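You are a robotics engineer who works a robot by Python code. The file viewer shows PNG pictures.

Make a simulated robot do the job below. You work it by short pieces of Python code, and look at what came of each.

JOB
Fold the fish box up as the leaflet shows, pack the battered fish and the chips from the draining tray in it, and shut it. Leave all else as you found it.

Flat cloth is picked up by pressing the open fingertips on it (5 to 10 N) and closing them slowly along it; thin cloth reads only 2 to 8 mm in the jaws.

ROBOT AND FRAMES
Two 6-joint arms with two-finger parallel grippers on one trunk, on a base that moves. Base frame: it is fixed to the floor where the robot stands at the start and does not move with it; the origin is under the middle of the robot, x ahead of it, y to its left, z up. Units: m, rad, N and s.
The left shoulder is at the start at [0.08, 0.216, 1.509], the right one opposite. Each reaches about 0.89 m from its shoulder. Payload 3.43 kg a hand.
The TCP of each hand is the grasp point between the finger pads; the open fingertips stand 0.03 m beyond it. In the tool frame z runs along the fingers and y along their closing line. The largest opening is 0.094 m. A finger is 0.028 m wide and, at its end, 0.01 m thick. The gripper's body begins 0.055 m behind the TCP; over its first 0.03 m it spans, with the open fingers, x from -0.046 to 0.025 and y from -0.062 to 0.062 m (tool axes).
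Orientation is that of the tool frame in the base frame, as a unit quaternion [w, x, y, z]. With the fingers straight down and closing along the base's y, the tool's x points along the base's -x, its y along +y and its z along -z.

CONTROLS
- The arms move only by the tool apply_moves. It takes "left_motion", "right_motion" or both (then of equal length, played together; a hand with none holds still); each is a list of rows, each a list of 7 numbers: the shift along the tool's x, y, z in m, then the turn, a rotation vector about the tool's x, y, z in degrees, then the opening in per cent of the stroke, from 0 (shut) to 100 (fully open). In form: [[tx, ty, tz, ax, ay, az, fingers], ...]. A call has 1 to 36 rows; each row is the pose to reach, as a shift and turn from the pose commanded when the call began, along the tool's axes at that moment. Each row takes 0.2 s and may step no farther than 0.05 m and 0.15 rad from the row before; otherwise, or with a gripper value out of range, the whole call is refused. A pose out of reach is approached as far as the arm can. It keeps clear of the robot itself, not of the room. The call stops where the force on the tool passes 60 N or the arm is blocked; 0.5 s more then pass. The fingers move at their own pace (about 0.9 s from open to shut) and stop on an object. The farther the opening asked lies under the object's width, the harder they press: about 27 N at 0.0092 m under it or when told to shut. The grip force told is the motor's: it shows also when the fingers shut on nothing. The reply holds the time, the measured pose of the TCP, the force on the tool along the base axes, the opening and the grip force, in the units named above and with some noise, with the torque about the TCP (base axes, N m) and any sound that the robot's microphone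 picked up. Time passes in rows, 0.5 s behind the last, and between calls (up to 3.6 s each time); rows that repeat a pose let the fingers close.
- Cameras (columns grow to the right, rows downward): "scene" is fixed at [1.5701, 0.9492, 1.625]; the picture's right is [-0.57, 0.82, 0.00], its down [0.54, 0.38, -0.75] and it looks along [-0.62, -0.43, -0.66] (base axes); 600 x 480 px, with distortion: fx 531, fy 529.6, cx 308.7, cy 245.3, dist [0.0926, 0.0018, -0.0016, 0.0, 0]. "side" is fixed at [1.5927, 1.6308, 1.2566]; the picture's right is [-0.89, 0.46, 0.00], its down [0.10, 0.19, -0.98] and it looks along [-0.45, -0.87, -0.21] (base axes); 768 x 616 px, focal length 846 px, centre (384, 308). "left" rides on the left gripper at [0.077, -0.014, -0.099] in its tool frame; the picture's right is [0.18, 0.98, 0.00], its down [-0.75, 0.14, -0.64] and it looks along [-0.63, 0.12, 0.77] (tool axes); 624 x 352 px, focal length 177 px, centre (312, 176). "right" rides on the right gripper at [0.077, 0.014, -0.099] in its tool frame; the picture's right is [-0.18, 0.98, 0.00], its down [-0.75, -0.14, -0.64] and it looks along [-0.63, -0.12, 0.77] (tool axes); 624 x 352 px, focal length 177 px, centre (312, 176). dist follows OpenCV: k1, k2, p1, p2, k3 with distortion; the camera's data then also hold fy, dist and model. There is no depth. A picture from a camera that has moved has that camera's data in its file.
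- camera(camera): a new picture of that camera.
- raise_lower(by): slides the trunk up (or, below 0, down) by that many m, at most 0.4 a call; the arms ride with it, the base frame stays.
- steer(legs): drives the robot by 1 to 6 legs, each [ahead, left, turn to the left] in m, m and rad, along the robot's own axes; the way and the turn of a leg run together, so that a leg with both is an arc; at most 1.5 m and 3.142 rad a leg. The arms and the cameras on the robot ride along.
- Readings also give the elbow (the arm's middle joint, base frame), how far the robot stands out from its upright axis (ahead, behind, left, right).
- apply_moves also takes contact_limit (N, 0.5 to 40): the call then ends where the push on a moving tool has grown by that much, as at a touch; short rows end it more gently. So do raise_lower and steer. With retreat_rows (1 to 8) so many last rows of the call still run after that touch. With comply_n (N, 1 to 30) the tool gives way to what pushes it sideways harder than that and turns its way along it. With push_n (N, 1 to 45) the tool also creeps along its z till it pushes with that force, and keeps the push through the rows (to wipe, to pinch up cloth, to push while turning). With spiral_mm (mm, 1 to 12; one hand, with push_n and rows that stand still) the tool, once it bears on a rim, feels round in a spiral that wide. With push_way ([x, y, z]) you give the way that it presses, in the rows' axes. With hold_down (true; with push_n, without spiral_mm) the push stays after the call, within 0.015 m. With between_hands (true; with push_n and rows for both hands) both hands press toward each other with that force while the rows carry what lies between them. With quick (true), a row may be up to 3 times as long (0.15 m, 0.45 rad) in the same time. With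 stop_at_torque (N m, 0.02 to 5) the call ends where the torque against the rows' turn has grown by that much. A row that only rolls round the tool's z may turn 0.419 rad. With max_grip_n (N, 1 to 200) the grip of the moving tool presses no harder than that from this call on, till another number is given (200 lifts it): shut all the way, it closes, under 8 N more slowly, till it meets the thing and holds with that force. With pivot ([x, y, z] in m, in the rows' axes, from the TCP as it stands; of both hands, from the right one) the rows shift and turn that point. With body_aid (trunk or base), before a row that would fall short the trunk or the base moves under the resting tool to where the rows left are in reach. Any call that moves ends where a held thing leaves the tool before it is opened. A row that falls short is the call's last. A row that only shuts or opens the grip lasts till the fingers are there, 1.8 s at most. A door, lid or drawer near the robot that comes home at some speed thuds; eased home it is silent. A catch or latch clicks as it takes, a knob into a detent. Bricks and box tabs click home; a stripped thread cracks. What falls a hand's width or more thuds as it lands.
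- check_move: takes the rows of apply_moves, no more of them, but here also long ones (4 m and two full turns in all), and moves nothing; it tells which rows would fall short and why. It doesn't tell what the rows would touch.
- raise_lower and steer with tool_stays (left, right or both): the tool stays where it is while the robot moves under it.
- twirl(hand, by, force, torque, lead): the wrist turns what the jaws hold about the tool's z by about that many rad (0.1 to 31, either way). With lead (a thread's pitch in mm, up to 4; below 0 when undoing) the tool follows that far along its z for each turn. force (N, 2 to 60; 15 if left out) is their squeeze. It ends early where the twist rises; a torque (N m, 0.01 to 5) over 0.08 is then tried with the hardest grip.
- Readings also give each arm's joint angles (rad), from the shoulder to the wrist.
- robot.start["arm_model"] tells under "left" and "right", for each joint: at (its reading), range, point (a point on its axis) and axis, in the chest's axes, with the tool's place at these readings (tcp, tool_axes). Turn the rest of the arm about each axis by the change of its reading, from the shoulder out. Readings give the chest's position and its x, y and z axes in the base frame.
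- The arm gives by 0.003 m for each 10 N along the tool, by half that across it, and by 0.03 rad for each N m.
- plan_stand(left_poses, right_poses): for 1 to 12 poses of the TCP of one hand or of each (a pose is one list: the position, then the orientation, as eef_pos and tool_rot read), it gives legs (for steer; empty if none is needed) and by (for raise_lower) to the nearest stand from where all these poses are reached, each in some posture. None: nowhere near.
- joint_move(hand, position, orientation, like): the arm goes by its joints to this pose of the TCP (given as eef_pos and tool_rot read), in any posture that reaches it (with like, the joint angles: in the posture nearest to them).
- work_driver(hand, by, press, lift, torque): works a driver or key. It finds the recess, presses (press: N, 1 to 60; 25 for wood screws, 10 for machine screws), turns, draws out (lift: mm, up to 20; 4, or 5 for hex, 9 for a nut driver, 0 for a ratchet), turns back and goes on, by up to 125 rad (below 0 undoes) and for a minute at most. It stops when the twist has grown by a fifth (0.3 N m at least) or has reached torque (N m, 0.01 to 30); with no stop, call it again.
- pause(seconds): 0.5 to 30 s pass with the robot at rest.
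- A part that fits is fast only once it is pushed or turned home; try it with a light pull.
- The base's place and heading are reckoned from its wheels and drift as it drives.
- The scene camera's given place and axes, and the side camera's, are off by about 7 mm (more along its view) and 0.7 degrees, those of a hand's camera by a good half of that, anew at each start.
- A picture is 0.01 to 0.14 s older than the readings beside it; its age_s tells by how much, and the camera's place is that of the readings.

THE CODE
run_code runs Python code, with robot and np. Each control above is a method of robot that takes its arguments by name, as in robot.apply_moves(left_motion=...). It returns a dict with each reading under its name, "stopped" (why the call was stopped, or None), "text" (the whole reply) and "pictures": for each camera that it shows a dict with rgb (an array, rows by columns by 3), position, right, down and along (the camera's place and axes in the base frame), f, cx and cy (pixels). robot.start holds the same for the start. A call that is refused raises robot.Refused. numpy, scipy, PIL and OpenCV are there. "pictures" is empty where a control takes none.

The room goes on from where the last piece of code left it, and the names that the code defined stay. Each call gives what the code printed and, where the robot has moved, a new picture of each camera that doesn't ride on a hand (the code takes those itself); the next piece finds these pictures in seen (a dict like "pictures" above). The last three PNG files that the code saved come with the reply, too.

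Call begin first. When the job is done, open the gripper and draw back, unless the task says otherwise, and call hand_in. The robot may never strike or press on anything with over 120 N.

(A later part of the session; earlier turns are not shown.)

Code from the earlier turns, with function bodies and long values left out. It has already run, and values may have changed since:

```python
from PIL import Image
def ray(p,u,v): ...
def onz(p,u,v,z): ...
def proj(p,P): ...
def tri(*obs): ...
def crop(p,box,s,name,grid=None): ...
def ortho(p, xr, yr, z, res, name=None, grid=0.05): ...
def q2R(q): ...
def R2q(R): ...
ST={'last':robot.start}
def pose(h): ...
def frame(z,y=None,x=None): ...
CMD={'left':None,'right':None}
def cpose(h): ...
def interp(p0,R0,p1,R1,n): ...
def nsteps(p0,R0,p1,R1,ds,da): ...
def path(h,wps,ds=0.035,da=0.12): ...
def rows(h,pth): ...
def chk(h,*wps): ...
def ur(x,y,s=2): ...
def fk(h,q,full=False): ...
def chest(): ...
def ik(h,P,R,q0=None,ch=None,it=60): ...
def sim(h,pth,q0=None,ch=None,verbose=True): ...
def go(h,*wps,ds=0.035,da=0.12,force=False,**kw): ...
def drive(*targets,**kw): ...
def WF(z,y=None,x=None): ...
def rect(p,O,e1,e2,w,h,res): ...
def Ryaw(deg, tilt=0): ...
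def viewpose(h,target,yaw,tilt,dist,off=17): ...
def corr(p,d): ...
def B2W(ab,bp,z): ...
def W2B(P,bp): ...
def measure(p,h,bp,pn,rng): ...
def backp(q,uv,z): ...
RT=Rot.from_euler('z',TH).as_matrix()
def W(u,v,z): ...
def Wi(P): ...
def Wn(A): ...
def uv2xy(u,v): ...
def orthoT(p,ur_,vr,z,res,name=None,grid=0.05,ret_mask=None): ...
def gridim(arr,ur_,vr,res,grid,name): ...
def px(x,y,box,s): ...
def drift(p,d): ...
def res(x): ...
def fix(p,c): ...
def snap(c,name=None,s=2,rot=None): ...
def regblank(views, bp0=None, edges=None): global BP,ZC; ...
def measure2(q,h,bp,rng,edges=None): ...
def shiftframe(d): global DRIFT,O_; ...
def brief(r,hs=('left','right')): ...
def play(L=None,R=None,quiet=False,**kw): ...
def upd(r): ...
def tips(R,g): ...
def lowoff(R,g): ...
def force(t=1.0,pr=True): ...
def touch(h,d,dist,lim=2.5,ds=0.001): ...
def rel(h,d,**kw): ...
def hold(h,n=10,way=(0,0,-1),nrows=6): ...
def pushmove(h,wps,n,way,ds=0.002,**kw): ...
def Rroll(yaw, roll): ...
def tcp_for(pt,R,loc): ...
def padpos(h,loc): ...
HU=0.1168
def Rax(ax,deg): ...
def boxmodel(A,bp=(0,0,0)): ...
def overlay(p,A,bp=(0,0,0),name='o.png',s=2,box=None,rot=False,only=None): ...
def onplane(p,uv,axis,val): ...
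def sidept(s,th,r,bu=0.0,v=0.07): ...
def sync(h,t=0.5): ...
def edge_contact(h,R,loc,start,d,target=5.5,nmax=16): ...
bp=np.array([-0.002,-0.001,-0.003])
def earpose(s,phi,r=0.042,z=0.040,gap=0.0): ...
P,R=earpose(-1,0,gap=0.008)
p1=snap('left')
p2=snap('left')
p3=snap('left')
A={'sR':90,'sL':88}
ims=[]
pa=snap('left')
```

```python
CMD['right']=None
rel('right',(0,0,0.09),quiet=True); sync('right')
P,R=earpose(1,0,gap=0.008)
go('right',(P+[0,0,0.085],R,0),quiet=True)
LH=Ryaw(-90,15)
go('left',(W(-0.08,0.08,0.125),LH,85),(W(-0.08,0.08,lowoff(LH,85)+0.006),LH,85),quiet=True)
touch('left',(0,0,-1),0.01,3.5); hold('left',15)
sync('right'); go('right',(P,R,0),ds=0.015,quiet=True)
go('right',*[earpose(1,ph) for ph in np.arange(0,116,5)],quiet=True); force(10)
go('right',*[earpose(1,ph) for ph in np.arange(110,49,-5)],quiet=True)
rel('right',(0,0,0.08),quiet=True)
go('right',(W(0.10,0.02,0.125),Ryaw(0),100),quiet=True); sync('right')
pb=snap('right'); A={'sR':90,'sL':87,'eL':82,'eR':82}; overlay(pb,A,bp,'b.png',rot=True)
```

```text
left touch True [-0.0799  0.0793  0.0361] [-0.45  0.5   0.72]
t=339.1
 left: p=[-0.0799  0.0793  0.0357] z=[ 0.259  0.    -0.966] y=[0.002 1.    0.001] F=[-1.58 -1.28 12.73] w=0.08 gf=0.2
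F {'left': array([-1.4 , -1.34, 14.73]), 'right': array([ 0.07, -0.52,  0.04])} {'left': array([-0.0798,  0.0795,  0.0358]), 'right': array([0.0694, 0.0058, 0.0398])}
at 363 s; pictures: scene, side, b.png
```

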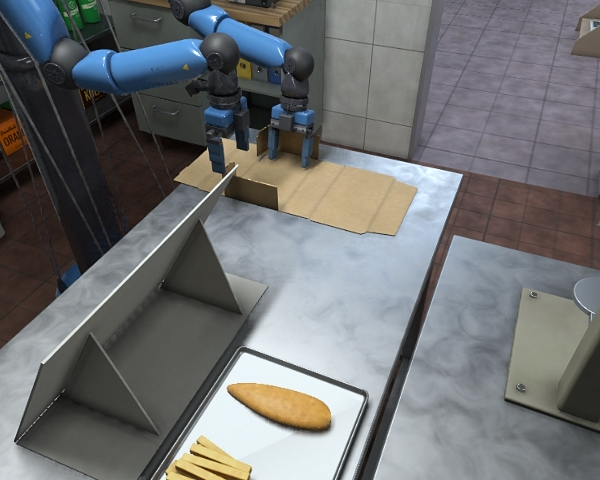

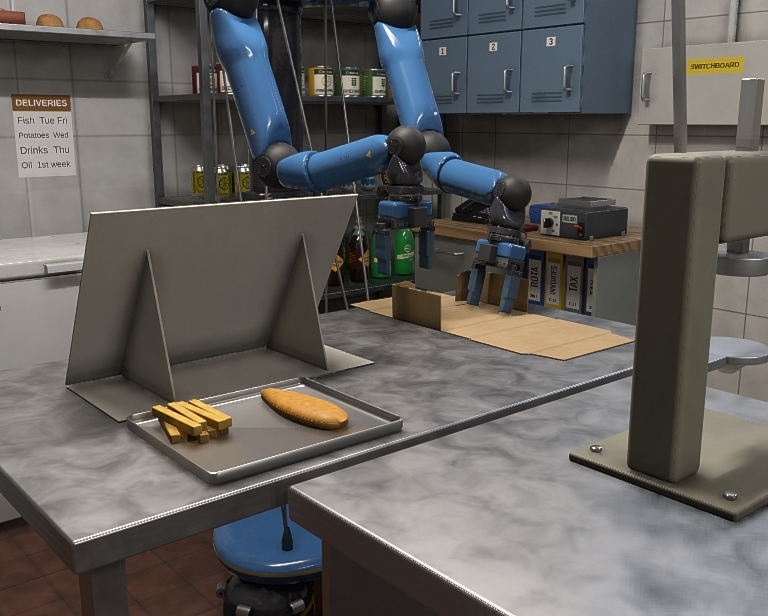

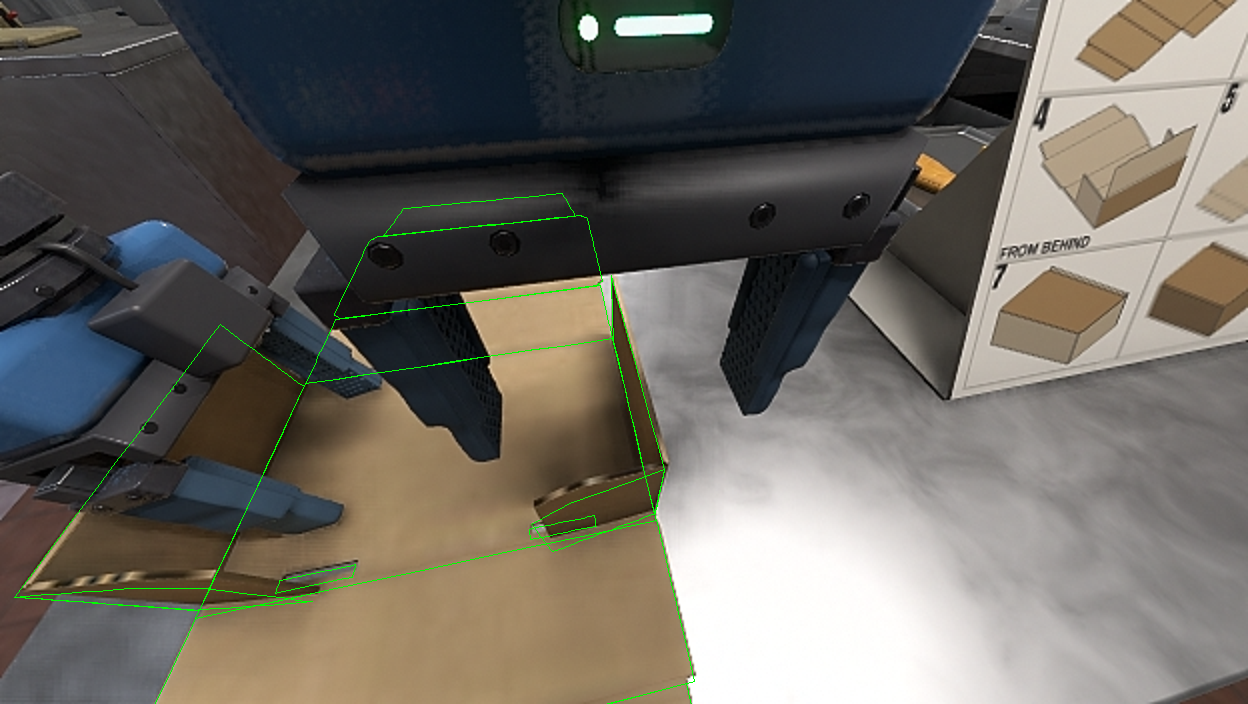

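```python
def Rfwd(beta):
    # yaw 90 (camera on the +u side), fingers leaning forward (+v) by beta
    return RT@Rax((1,0,0),beta)@RT.T@Ryaw(90)
print((RT.T@Rfwd(35)).round(2))
UF=0.03
def Bout(g): return np.array([0,-(0.094*g/200+0.010),0.03])
def Bin(g): return np.array([0,-(0.094*g/200),0.03])
def liftpose(th,beta,s=0.02,g=0,L=0.1436):
    t=np.radians(th); R=Rfwd(beta)
    E=np.array([UF,bp[1]+0.001-L*np.cos(t)-0.003*np.sin(t),0.003+L*np.sin(t)-0.003*np.cos(t)])
    return (W(*E)+R[:,2]*s-R@Bout(g),R,g)
def pushpose(f,a2,r,beta,g=0):
    # front wall at f, total roll a2; fingertip B touches the inner wall's outer face r from the spine
    t=np.radians(f); P1=np.array([bp[1]+0.001-0.0685*np.cos(t),0.003+0.0685*np.sin(t)])
    a=np.radians(f-90+a2/2); b=np.radians(f-90+a2)
    P2=P1+0.0075*np.array([np.sin(a),np.cos(a)]); d=np.array([np.sin(b),np.cos(b)]); m=np.array([-np.cos(b),np.sin(b)])
    C=P2+r*d+0.003*m; R=Rfwd(beta); m3=RT@np.array([0,*m])
    c0=(Bout(g)+Bin(g))/2; h=abs(m3@R[:,1])*0.005
    return (W(UF,*C)+m3*h-R@c0,R,g)
LHold=Ryaw(-172,12)
c,C=chest(); print(Wi(c))
for dz in (0,-0.06,-0.1,-0.14):
    ch=(c+[0,0,dz],C); print('dz',dz)
    sim('left',path('left',[(W(-0.06,0.11,0.12),Ryaw(-130,10)),(W(-0.05,0.122,0.12),LHold),(W(-0.05,0.122,0.036),LHold)]),ch=ch)
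    w=[(W(0.05,-0.15,0.12),Rfwd(35))]+[liftpose(th,35) for th in (-3,10,30,50)]+[pushpose(f,15,0.05,25) for f in (60,75,90)]+[pushpose(90,a,0.052,max(0,25-a/4)) for a in (30,60,90,120,150,180)]
    sim('right',path('right',w),ch=ch)
```

```text
[[ 1.   -0.    0.  ]
 [-0.   -0.82  0.57]
 [-0.   -0.57 -0.82]]
[ 0.0051 -0.4741  0.6281]
dz 0
left sim worst 0.0168 margins [1.6  1.31 0.29 2.61 0.29 0.25] bad [15] 1 of 16 q [-0.26  0.77  0.    0.43  0.08 -1.39 -2.75]
right sim worst 0.0001 margins [0.85 0.75 0.46 2.27 0.19 1.84] bad [] 0 of 36 q [-0.45  0.26  0.    1.31  0.   -1.58 -1.13]
dz -0.06
left sim worst 0.0001 margins [1.6  1.43 0.64 2.61 0.1  0.26] bad [] 0 of 16 q [-0.26  0.73  0.    0.67  0.08 -1.6  -2.74]
right sim worst 0.0 margins [0.85 0.77 0.28 2.32 0.01 1.84] bad [] 0 of 36 q [-0.45  0.26  0.    1.51  0.   -1.77 -1.13]
dz -0.1
left sim worst 0.0051 margins [1.6  1.47 0.84 2.61 0.   0.28] bad [8, 9, 10] 5 of 16 q [-0.26  0.69  0.    0.87  0.08 -1.76 -2.72]
right sim worst 0.0407 margins [0.85 0.78 0.18 2.34 0.   1.84] bad [0, 1, 2] 5 of 36 q [-0.45  0.28  0.    1.61  0.   -1.89 -1.13]
dz -0.14
left sim worst 0.0442 margins [1.6  1.44 0.98 2.6  0.   0.29] bad [3, 4, 5] 11 of 16 q [-0.26  0.69  0.    1.01  0.09 -1.89 -2.71]
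right sim worst 0.088 margins [0.85 0.79 0.08 2.35 0.   1.83] bad [0, 1, 2] 16 of 36 q [-0.45  0.31  0.    1.7   0.   -2.01 -1.13]
at 363 s; pictures: none, as the robot has not moved
```

```python
def trunk(by,**kw):
    r=upd(robot.raise_lower(by=by,**kw)); CMD['left']=CMD['right']=None; brief(r); print(Wi(chest()[0])); return r
go('right',(W(0.12,-0.14,0.12),Rfwd(35),0),quiet=True)
CMD['left']=None
rel('left',(0,0,0.085),quiet=True)
go('left',(W(-0.06,0.11,0.12),Ryaw(-130,10),90),(W(-0.05,0.122,0.12),LHold,90),quiet=True)
trunk(-0.04,tool_stays='both')
sync('left'); go('left',(W(-0.045,0.120,lowoff(LHold,90)+0.007),LHold,90),ds=0.015,quiet=True)
touch('left',(0,0,-1),0.012,3.5); hold('left',22)
sync('right')
P,R,g=liftpose(-3,35)
go('right',(P+W(0,-0.02,0.06)-W(0,0,0),R,0),(P+W(0,-0.02,0)-W(0,0,0),R,0),quiet=True); sync('right')
go('right',(P,R,0),ds=0.005)
pa=snap('left');pb=snap('right')
A={'sR':90,'sL':87,'eL':83,'eR':89}
overlay(pa,A,bp,'a.png',rot=True);overlay(pb,A,bp,'b.png',rot=True)
```

```text
t=371.9
 left: p=[-0.0495  0.1209  0.1126] z=[ 0.031 -0.211 -0.977] y=[0.99  0.14  0.001] F=[ 1.35  0.18 -0.2 ] w=0.0848 gf=0.0
 right: p=[ 0.1181 -0.1408  0.1181] z=[ 0.004  0.574 -0.819] y=[ 0.001 -0.819 -0.574] F=[ 0.16  0.99 -0.7 ] w=0.0001 gf=20.2
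[ 0.0064 -0.4716  0.591 ]
left touch True [-0.0453  0.1206  0.0345] [-0.4  -0.6   0.99]
t=377.6
 left: p=[-0.0452  0.1207  0.0341] z=[ 0.03  -0.204 -0.978] y=[0.99  0.141 0.001] F=[-1.27 -5.57 18.81] w=0.0847 gf=0.1
t=382.1
 right: p=[ 0.0287 -0.1565 -0.0075] z=[ 0.001  0.574 -0.819] y=[-0.004 -0.819 -0.574] F=[ 0.03 -1.02  0.7 ] w=0.0001 gf=19.7
at 382 s; pictures: scene, side, a.png, b.png
```

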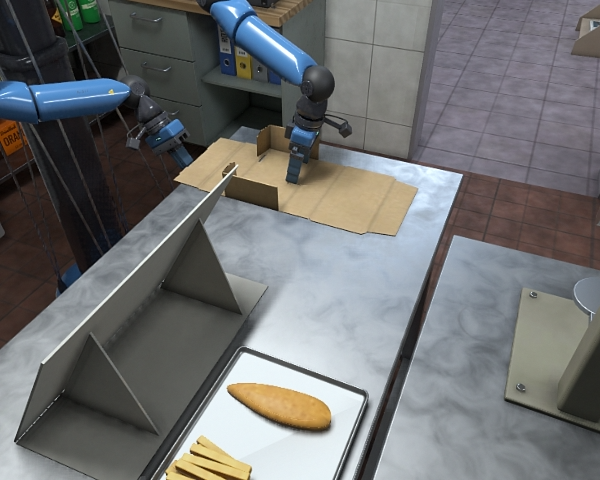

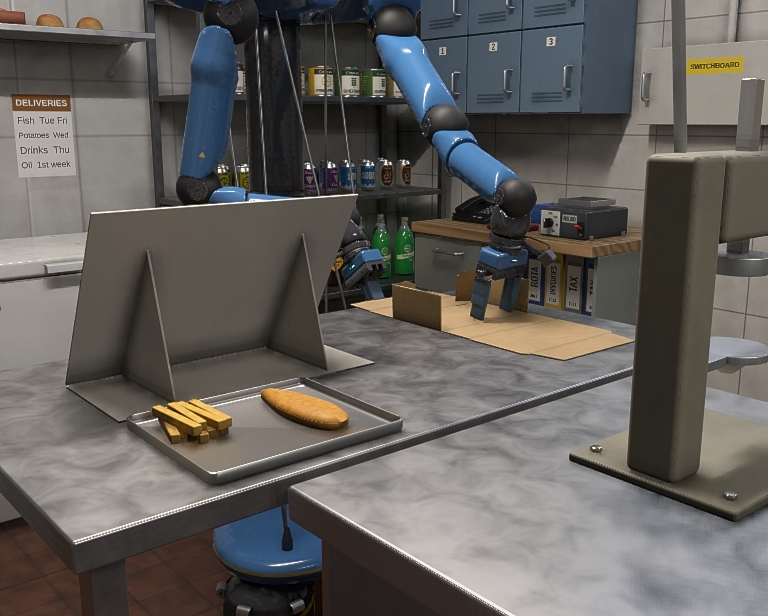

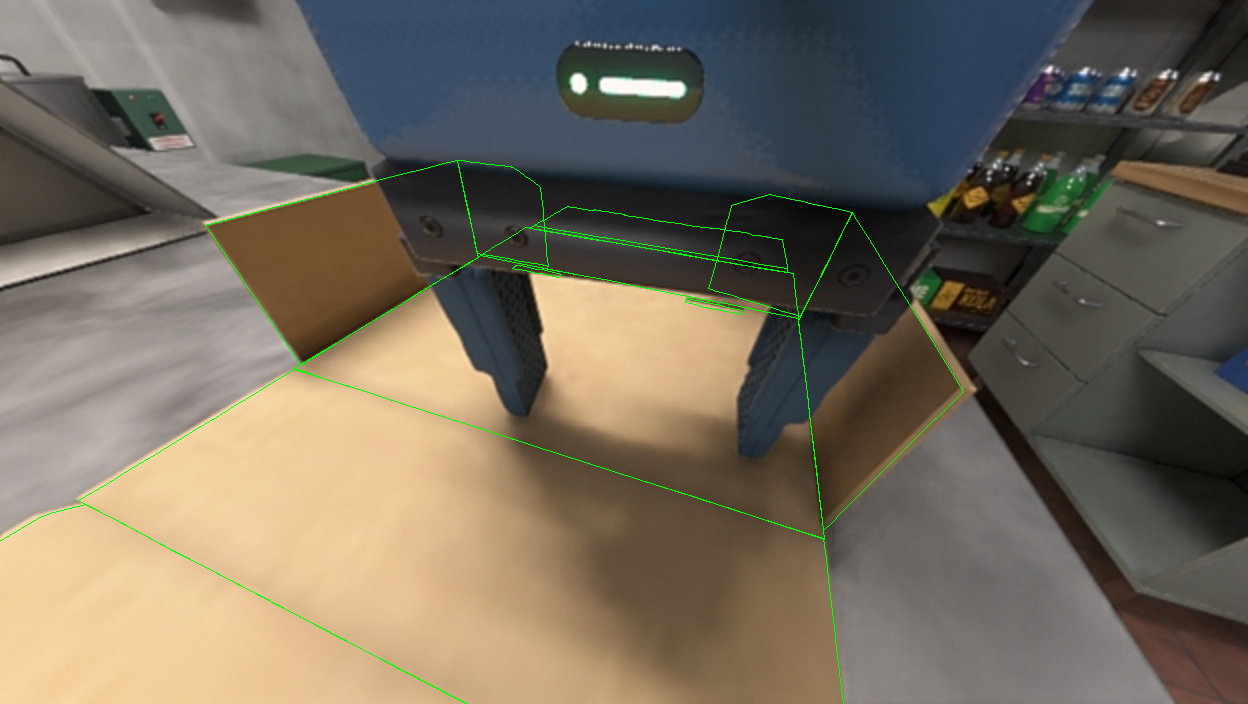

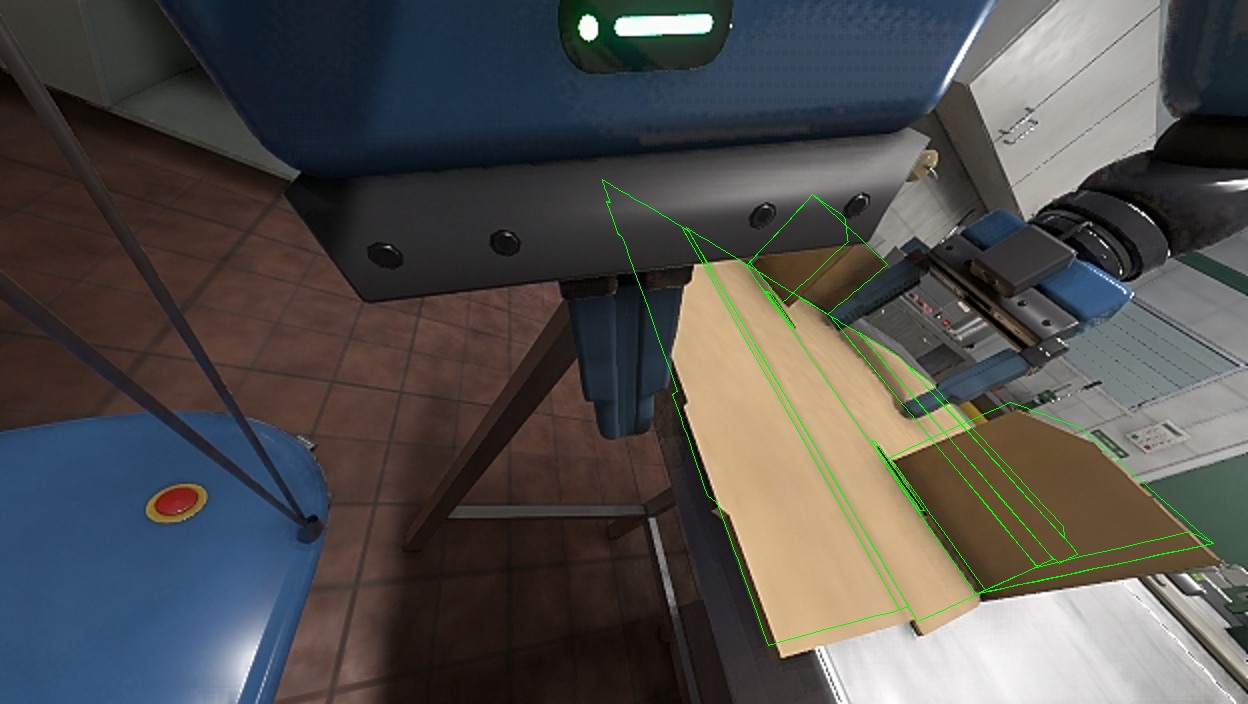

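```python
bp=np.array([0.0005,0.0,-0.003])
for a,b in((-3,10),(10,25),(25,40),(40,52)):
    go('right',*[liftpose(th,35) for th in np.linspace(a,b,7)[1:]],quiet=True); F=force(1.0,False); print(b,F['right'].round(2),F['left'].round(1))
pb=snap('right')
overlay(pb,{**A,'f':45,'sp':7,'i':7},bp,'b.png',rot=True)
```

```text
10 [ 0.35 -1.42 -0.52] [-1.6 -5.3 21.7]
25 [ 0.45 -2.74 -0.36] [-1.4 -3.9 20.9]
40 [ 0.61 -2.92  0.32] [-1.3 -3.1 20.6]
52 [-1.11 -2.17 -0.01] [-1.2 -3.3 23. ]
at 392 s; pictures: scene, side, b.png
```

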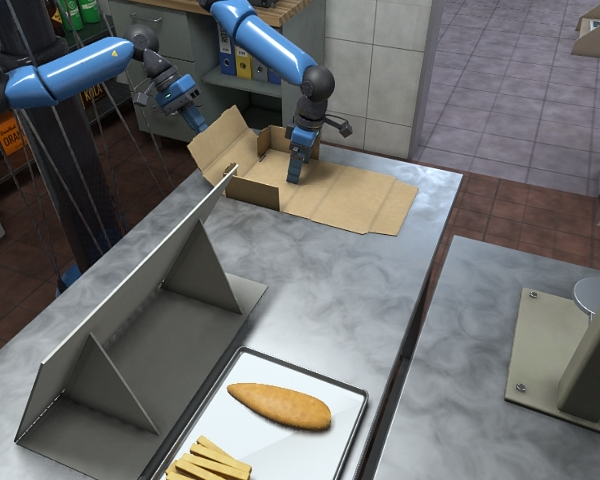

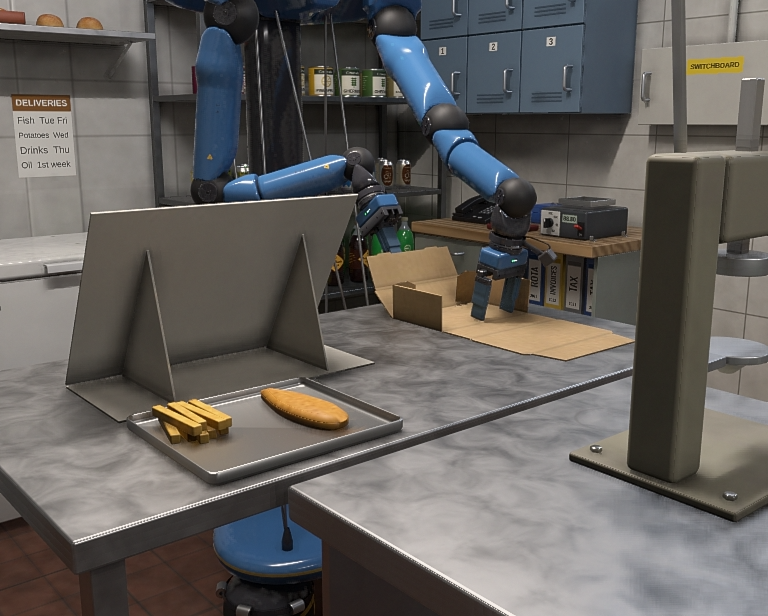

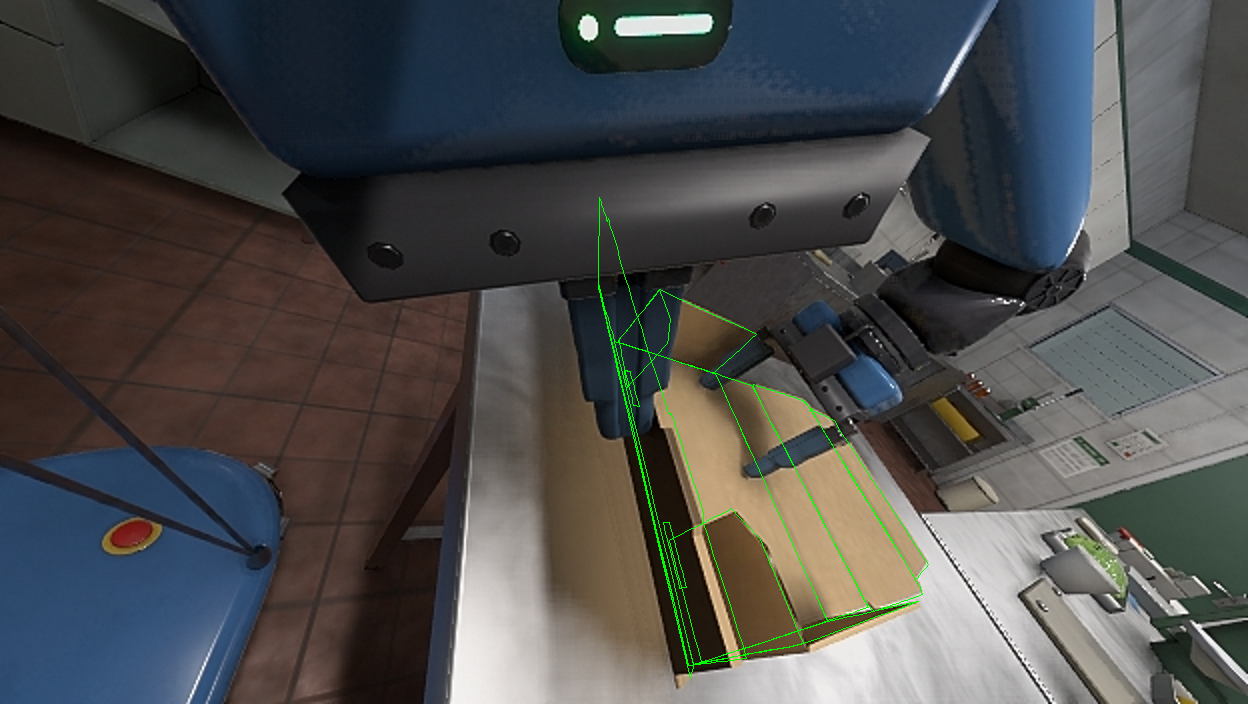

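```python
print(Wi(cpose('right')[0]),Wi(pushpose(47,14,0.048,35)[0]))
for f,a2,be in((55,17,33),(65,20,30),(75,22,28),(84,24,26),(90,26,25)):
    go('right',pushpose(f,a2,0.048,be),ds=0.004,quiet=True); F=force(0.8,False); print(f,F['right'].round(2),F['left'].round(1))
pb=snap('right');pa=snap('left')
overlay(pb,{**A,'f':90,'sp':13,'i':13},bp,'b.png',rot=True)
overlay(snap('side'),{**A,'f':90,'sp':13,'i':13},bp,'c.png',s=4,box=(330,200,650,380))
```

```text
[ 0.03   -0.1037  0.1168] [ 0.03   -0.1017  0.119 ]
55 [-0.86 -0.99 -1.59] [-1.3 -3.9 23.2]
65 [-0.55 -0.94 -0.74] [-1.6 -3.6 23.2]
75 [-0.82 -1.1  -0.84] [-1.1 -3.3 23.2]
84 [-0.8  -1.46 -0.3 ] [-1.1 -2.9 23. ]
90 [-0.19 -2.58 -0.6 ] [-1.4 -2.5 22.6]
at 404 s; pictures: scene, side, b.png, c.png
```

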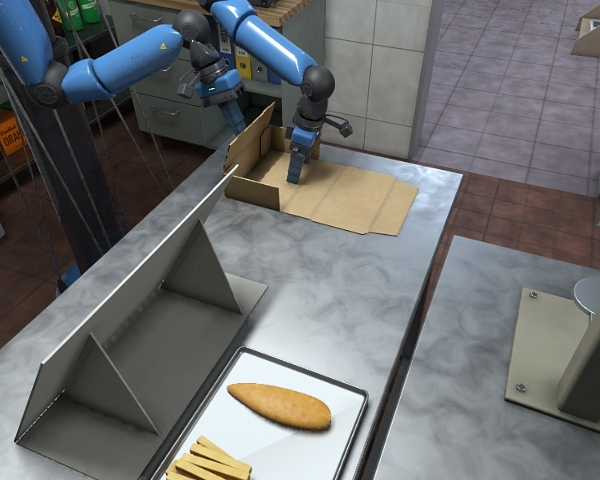

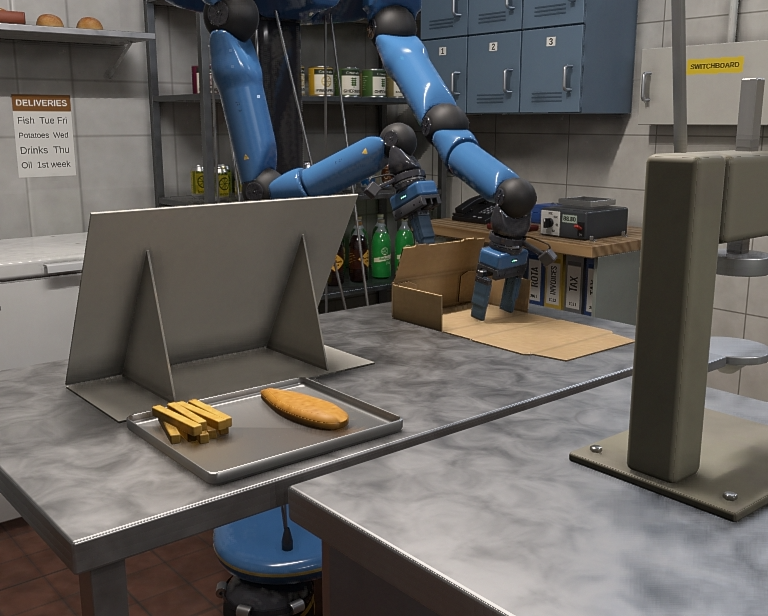

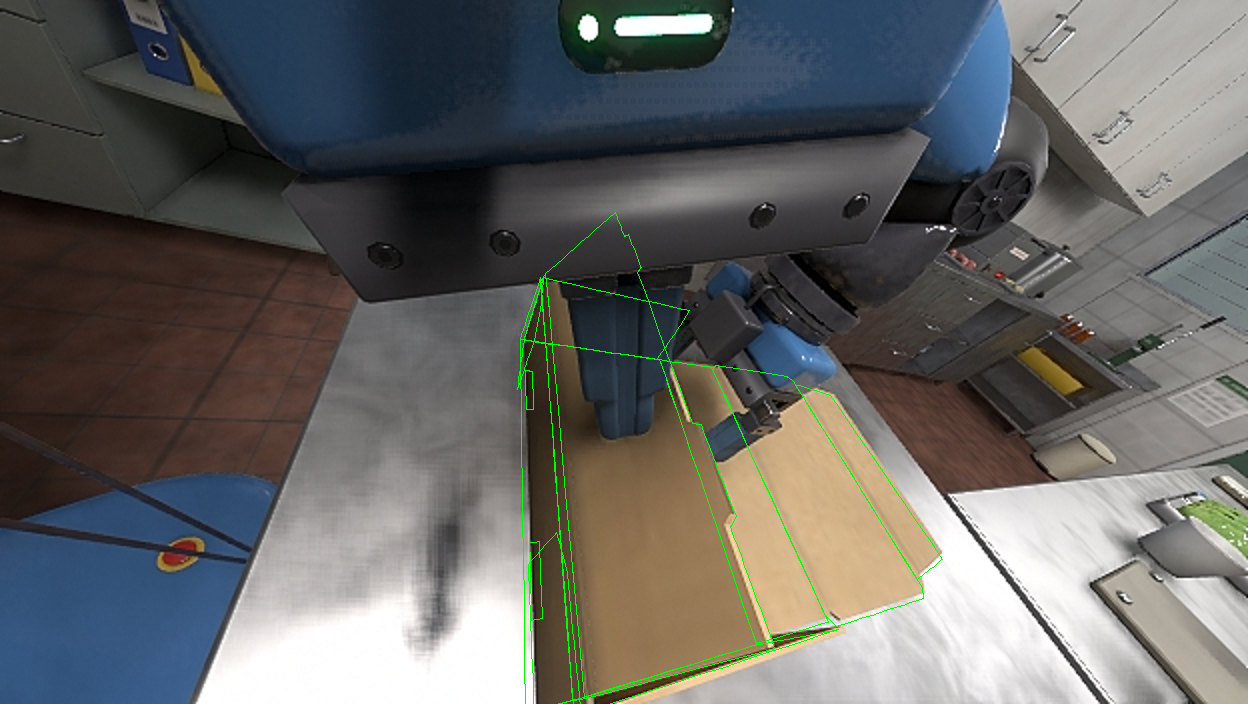

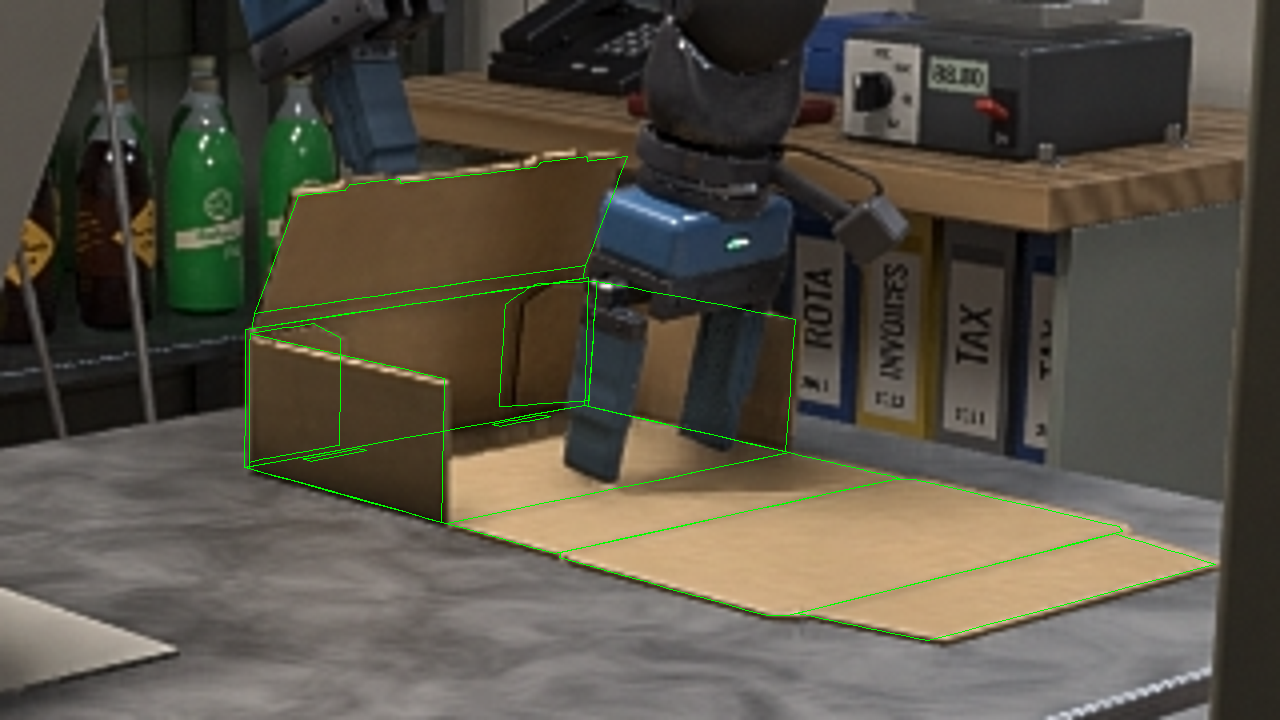

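```python
seq=[(35,24,8),(44,22,16),(53,19,24),(62,16,33),(71,12,42),(80,8,52),(89,4,62),(97,0,70)]
pth=path('right',[pushpose(90,a,0.05,be,g) for a,be,g in seq]); sim('right',pth)
for a,be,g in seq:
    go('right',pushpose(90,a,0.05,be,g),ds=0.003,quiet=True); F=force(0.5,False); print(a,F['right'].round(2),F['left'].round(1),ST['last']['right_width'])
pb=snap('right');pa=snap('left','a.png')
overlay(pb,{**A,'f':90,'sp':48,'i':49},bp,'b.png',rot=True)
overlay(snap('side'),{**A,'f':90,'sp':48,'i':49},bp,'c.png',s=4,box=(330,200,650,380))
```

```text
right sim worst 0.0001 margins [1.32 1.25 0.65 2.65 0.14 1.87] bad [] 0 of 8 q [-0.44  0.3   0.    1.56  0.   -1.86 -1.14]
35 [-0.19 -3.12  0.25] [-1.3 -2.2 22.6] 0.0073
44 [-0.01 -3.7   0.62] [-1.4 -1.  22.2] 0.0147
53 [-0.4  -3.21  1.08] [-0.8 -1.  21.9] 0.0219
62 [ 1.58 -4.31  1.46] [-1.4 -0.9 21.4] 0.0306
71 [0.8  0.31 3.86] [-1.  -1.5 22.2] 0.0397
80 [0.07 1.54 3.95] [-0.9 -2.1 22.4] 0.0489
89 [-0.57  1.43  3.34] [-0.8 -1.8 22.7] 0.0584
97 [-2.32  1.21  3.45] [-0.4 -2.1 22.8] 0.0657
at 416 s; pictures: scene, side, a.png, b.png, c.png
```

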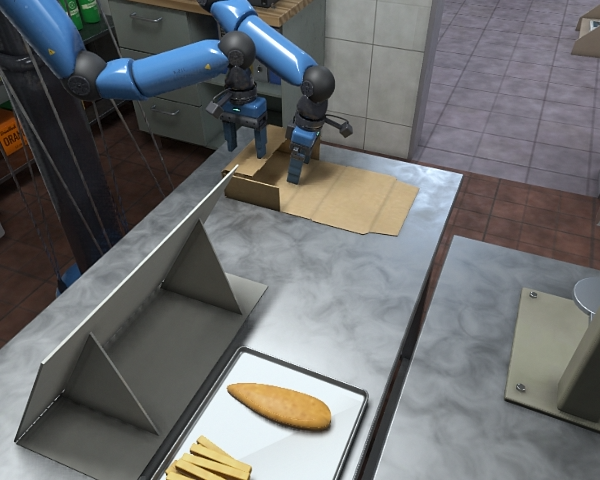

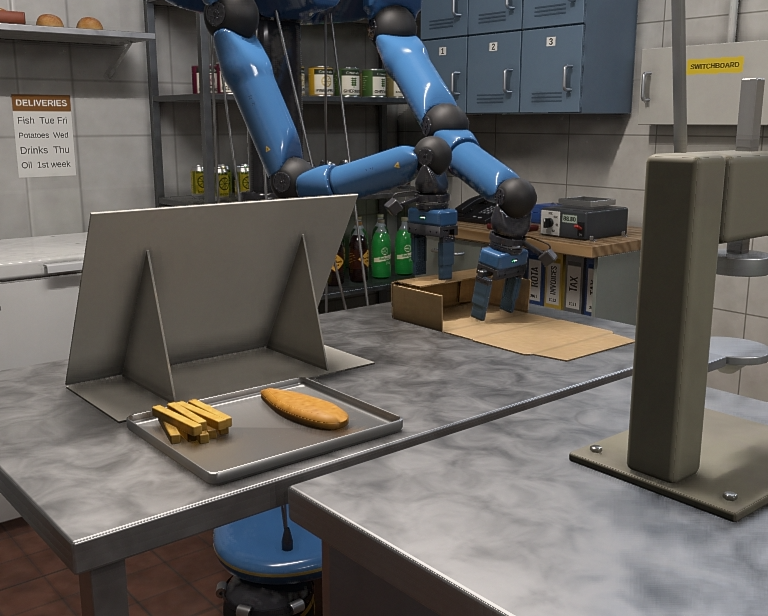

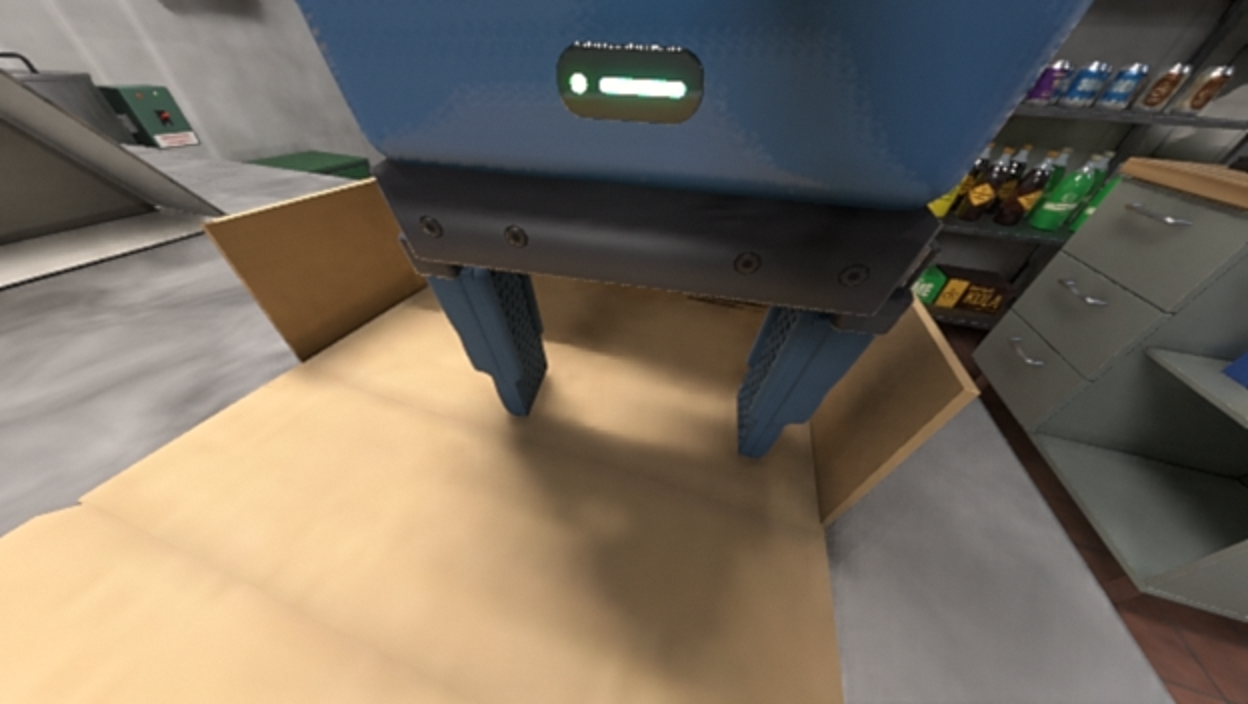

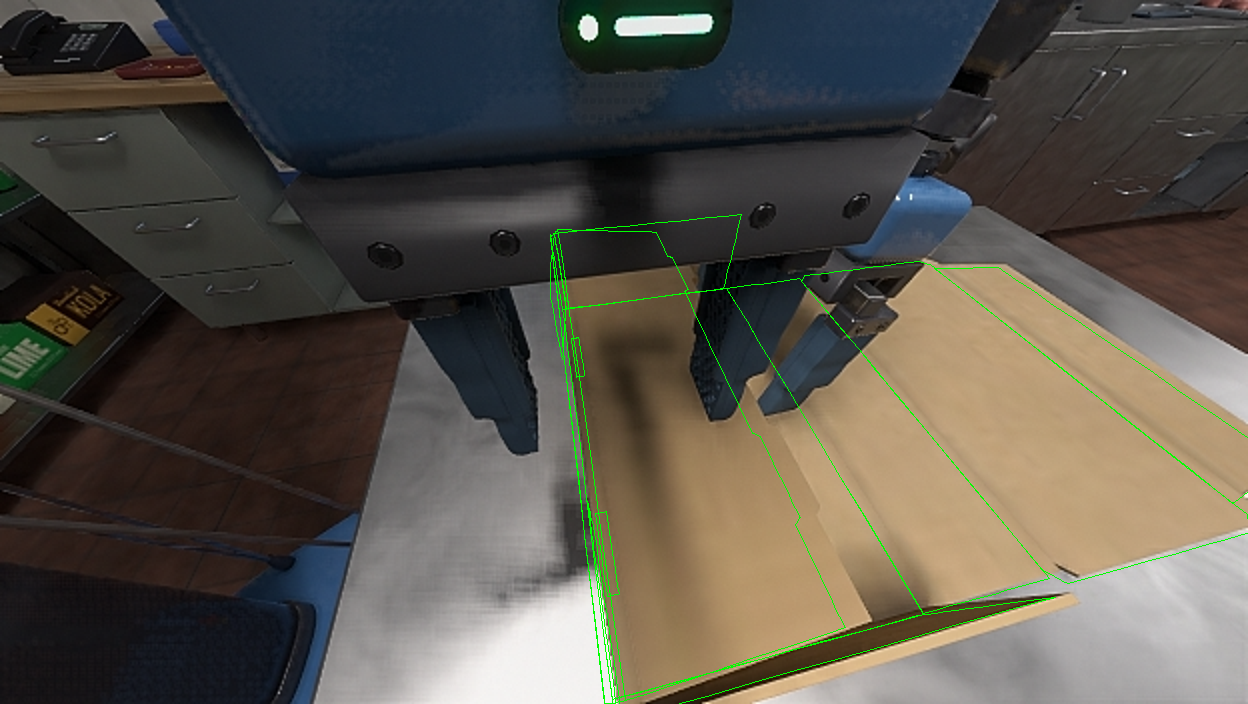

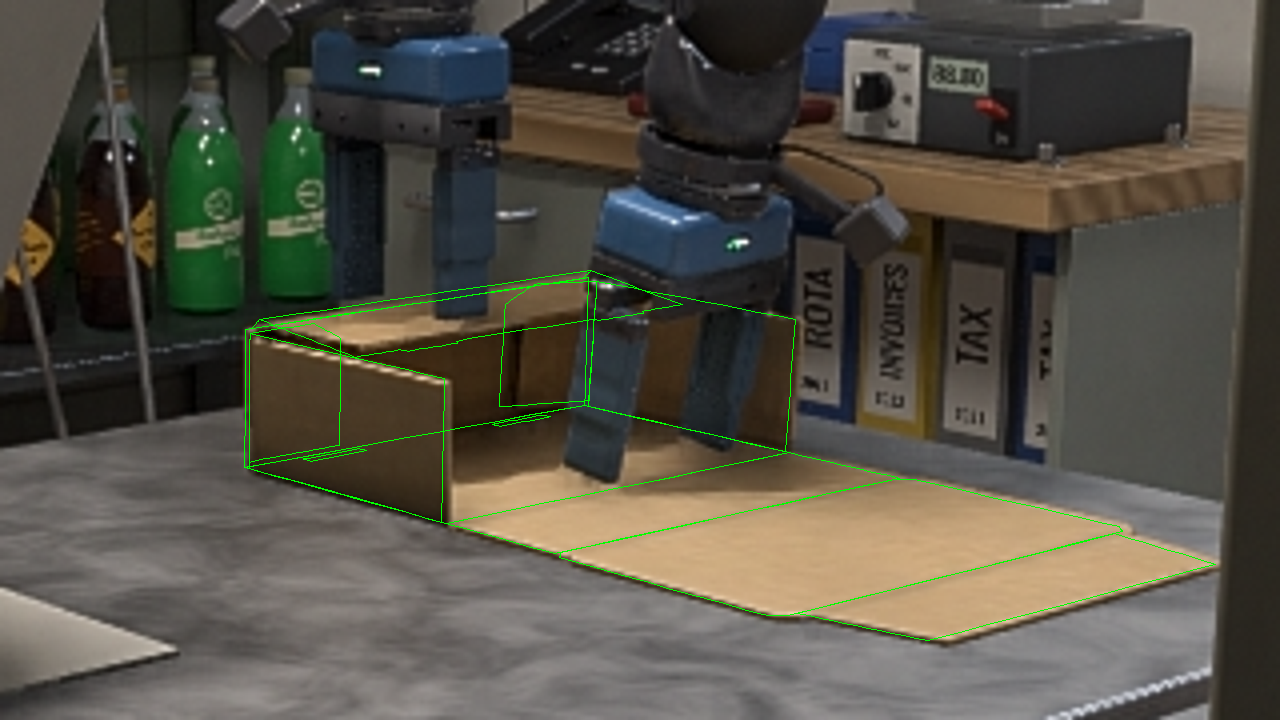

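```python
bp=np.array([0.0005,0.002,-0.003])
def strad(a2,r,u,h1=None,dv=0.0):
    P1=np.array([bp[1]+0.001,0.0715]); a=np.radians(min(90,a2*0.62) if h1 is None else h1); b=np.radians(a2)
    P2=P1+0.0075*np.array([np.sin(a),np.cos(a)]); d=np.array([np.sin(b),np.cos(b)]); m=np.array([-np.cos(b),np.sin(b)])
    C=P2+r*d+0.003*m; vA=P1[0]-0.0035; w=C[0]-vA
    return (W(u,(C[0]+vA)/2+dv,C[1]+0.03),Rfwd(0),w/0.094*100)
for a,u in((108,0.034),(120,0.038),(130,0.042),(140,0.044),(148,0.044)):
    ps=strad(a,0.05,u)
    go('right',ps,ps,ds=0.003,quiet=True); F=force(0.6,False); print(a,Wi(pose('right')[0]),F['right'].round(2),F['left'].round(1),round(ps[2]*0.00094,4),ST['last']['right_width'],ST['last']['right_finger_force'])
pb=snap('right');pa=snap('left','a.png')
overlay(pb,{**A,'f':90,'sp':90,'i':58},bp,'b.png',rot=True)
overlay(snap('side'),{**A,'f':90,'sp':90,'i':58},bp,'c.png',s=4,box=(330,200,650,380))
```

```text
108 [0.0324 0.0299 0.0906] [-0.96 -1.26  3.45] [-0.6 -1.4 21.8] 0.0589 0.0592 0.2
120 [0.0356 0.0282 0.0801] [-2.87  1.13  3.53] [ 0.  -1.7 22.6] 0.0555 0.0562 0.7
130 [0.0391 0.0256 0.0726] [-2.72  0.79  4.57] [ 0.1 -1.1 22.5] 0.0511 0.0515 1.0
140 [0.0412 0.0223 0.0646] [-0.7   0.52  2.  ] [-0.7 -2.2 22.7] 0.0454 0.0455 0.4
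148 [0.0437 0.0197 0.0584] [0.75 1.78 1.76] [-1.4 -2.2 23.2] 0.04 0.0403 0.7
at 424 s; pictures: scene, side, a.png, b.png, c.png
```

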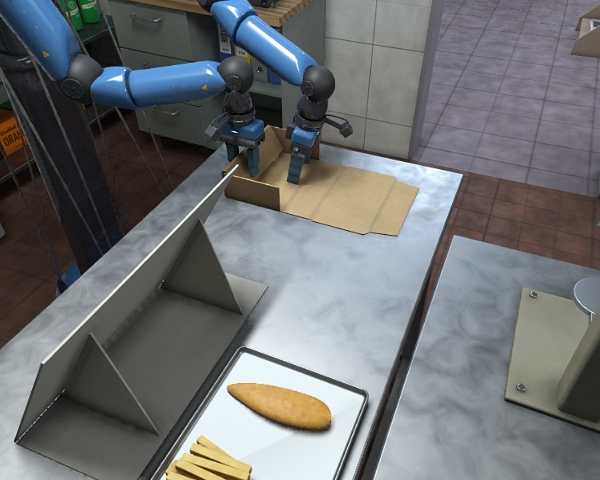

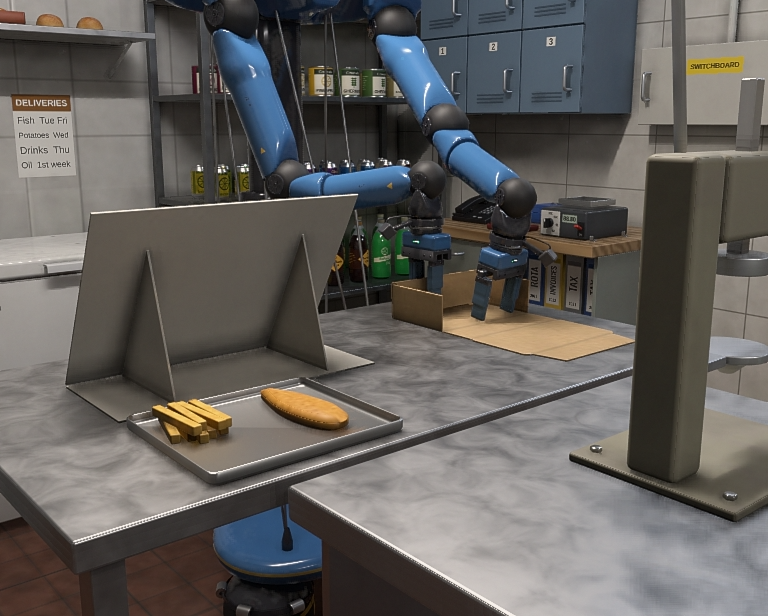

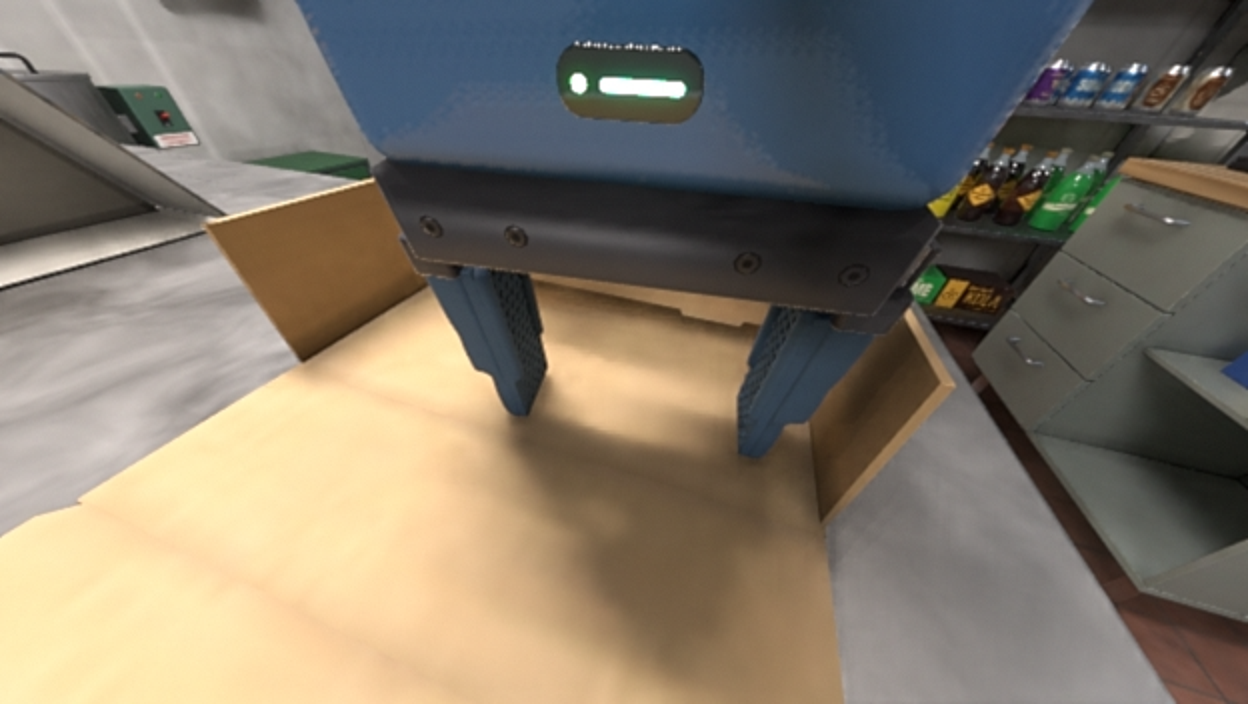

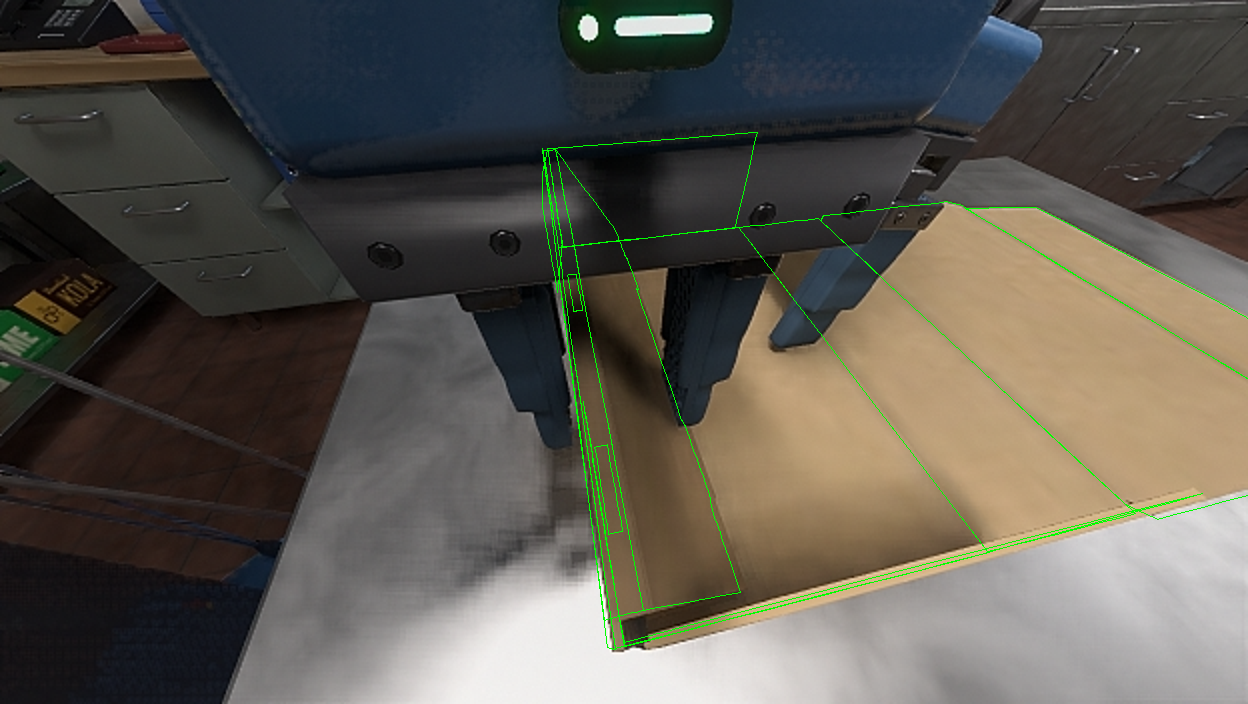

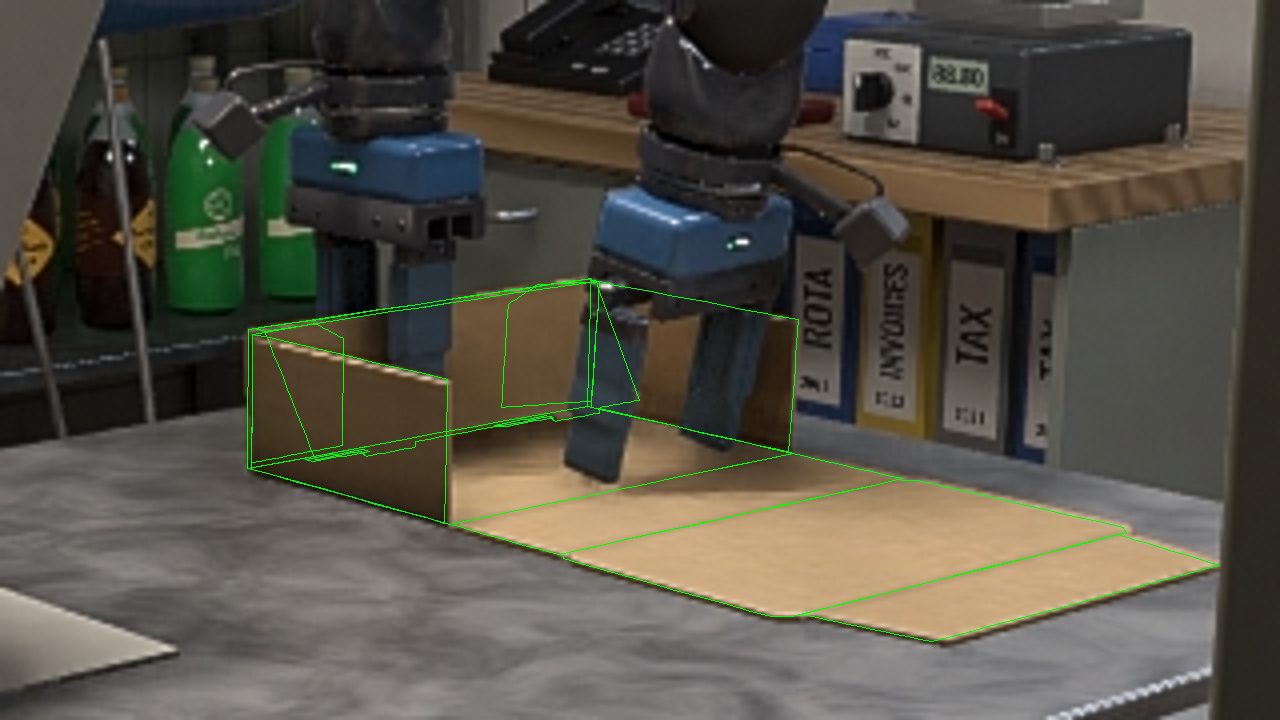

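```python
for a in (155,161,167,173,179):
    ps=strad(a,0.05,0.044,dv=0.0005)
    go('right',ps,ps,ds=0.003,quiet=True); F=force(0.6,False); print(a,Wi(pose('right')[0]),F['right'].round(2),F['left'].round(1),round(ps[2]*0.00094,4),ST['last']['right_width'],ST['last']['right_finger_force'])
    if np.abs(F['right']).max()>12: break
pb=snap('right','b.png');pa=snap('left','a.png')
crop(snap('side'),(370,240,570,350),6,'c.png')
```

```text
155 [0.0429 0.0165 0.0546] [1.44 1.63 1.57] [-1.  -2.5 22.8] 0.0348 0.0356 1.8
161 [0.043  0.0165 0.0534] [0.63 1.6  1.57] [-1.2 -1.7 23. ] 0.0301 0.0306 0.8
167 [0.0422 0.0144 0.0517] [0.66 3.44 1.7 ] [-0.8 -2.6 23.4] 0.0252 0.0263 3.2
173 [0.0422 0.0135 0.0531] [0.65 6.17 6.21] [-0.7 -1.6 21.2] 0.0201 0.0241 11.6
179 [0.041  0.0116 0.0536] [0.65 7.69 7.55] [-0.2 -2.5 21.3] 0.0149 0.0216 16.8
at 432 s; pictures: scene, side, b.png, a.png, c.png
```

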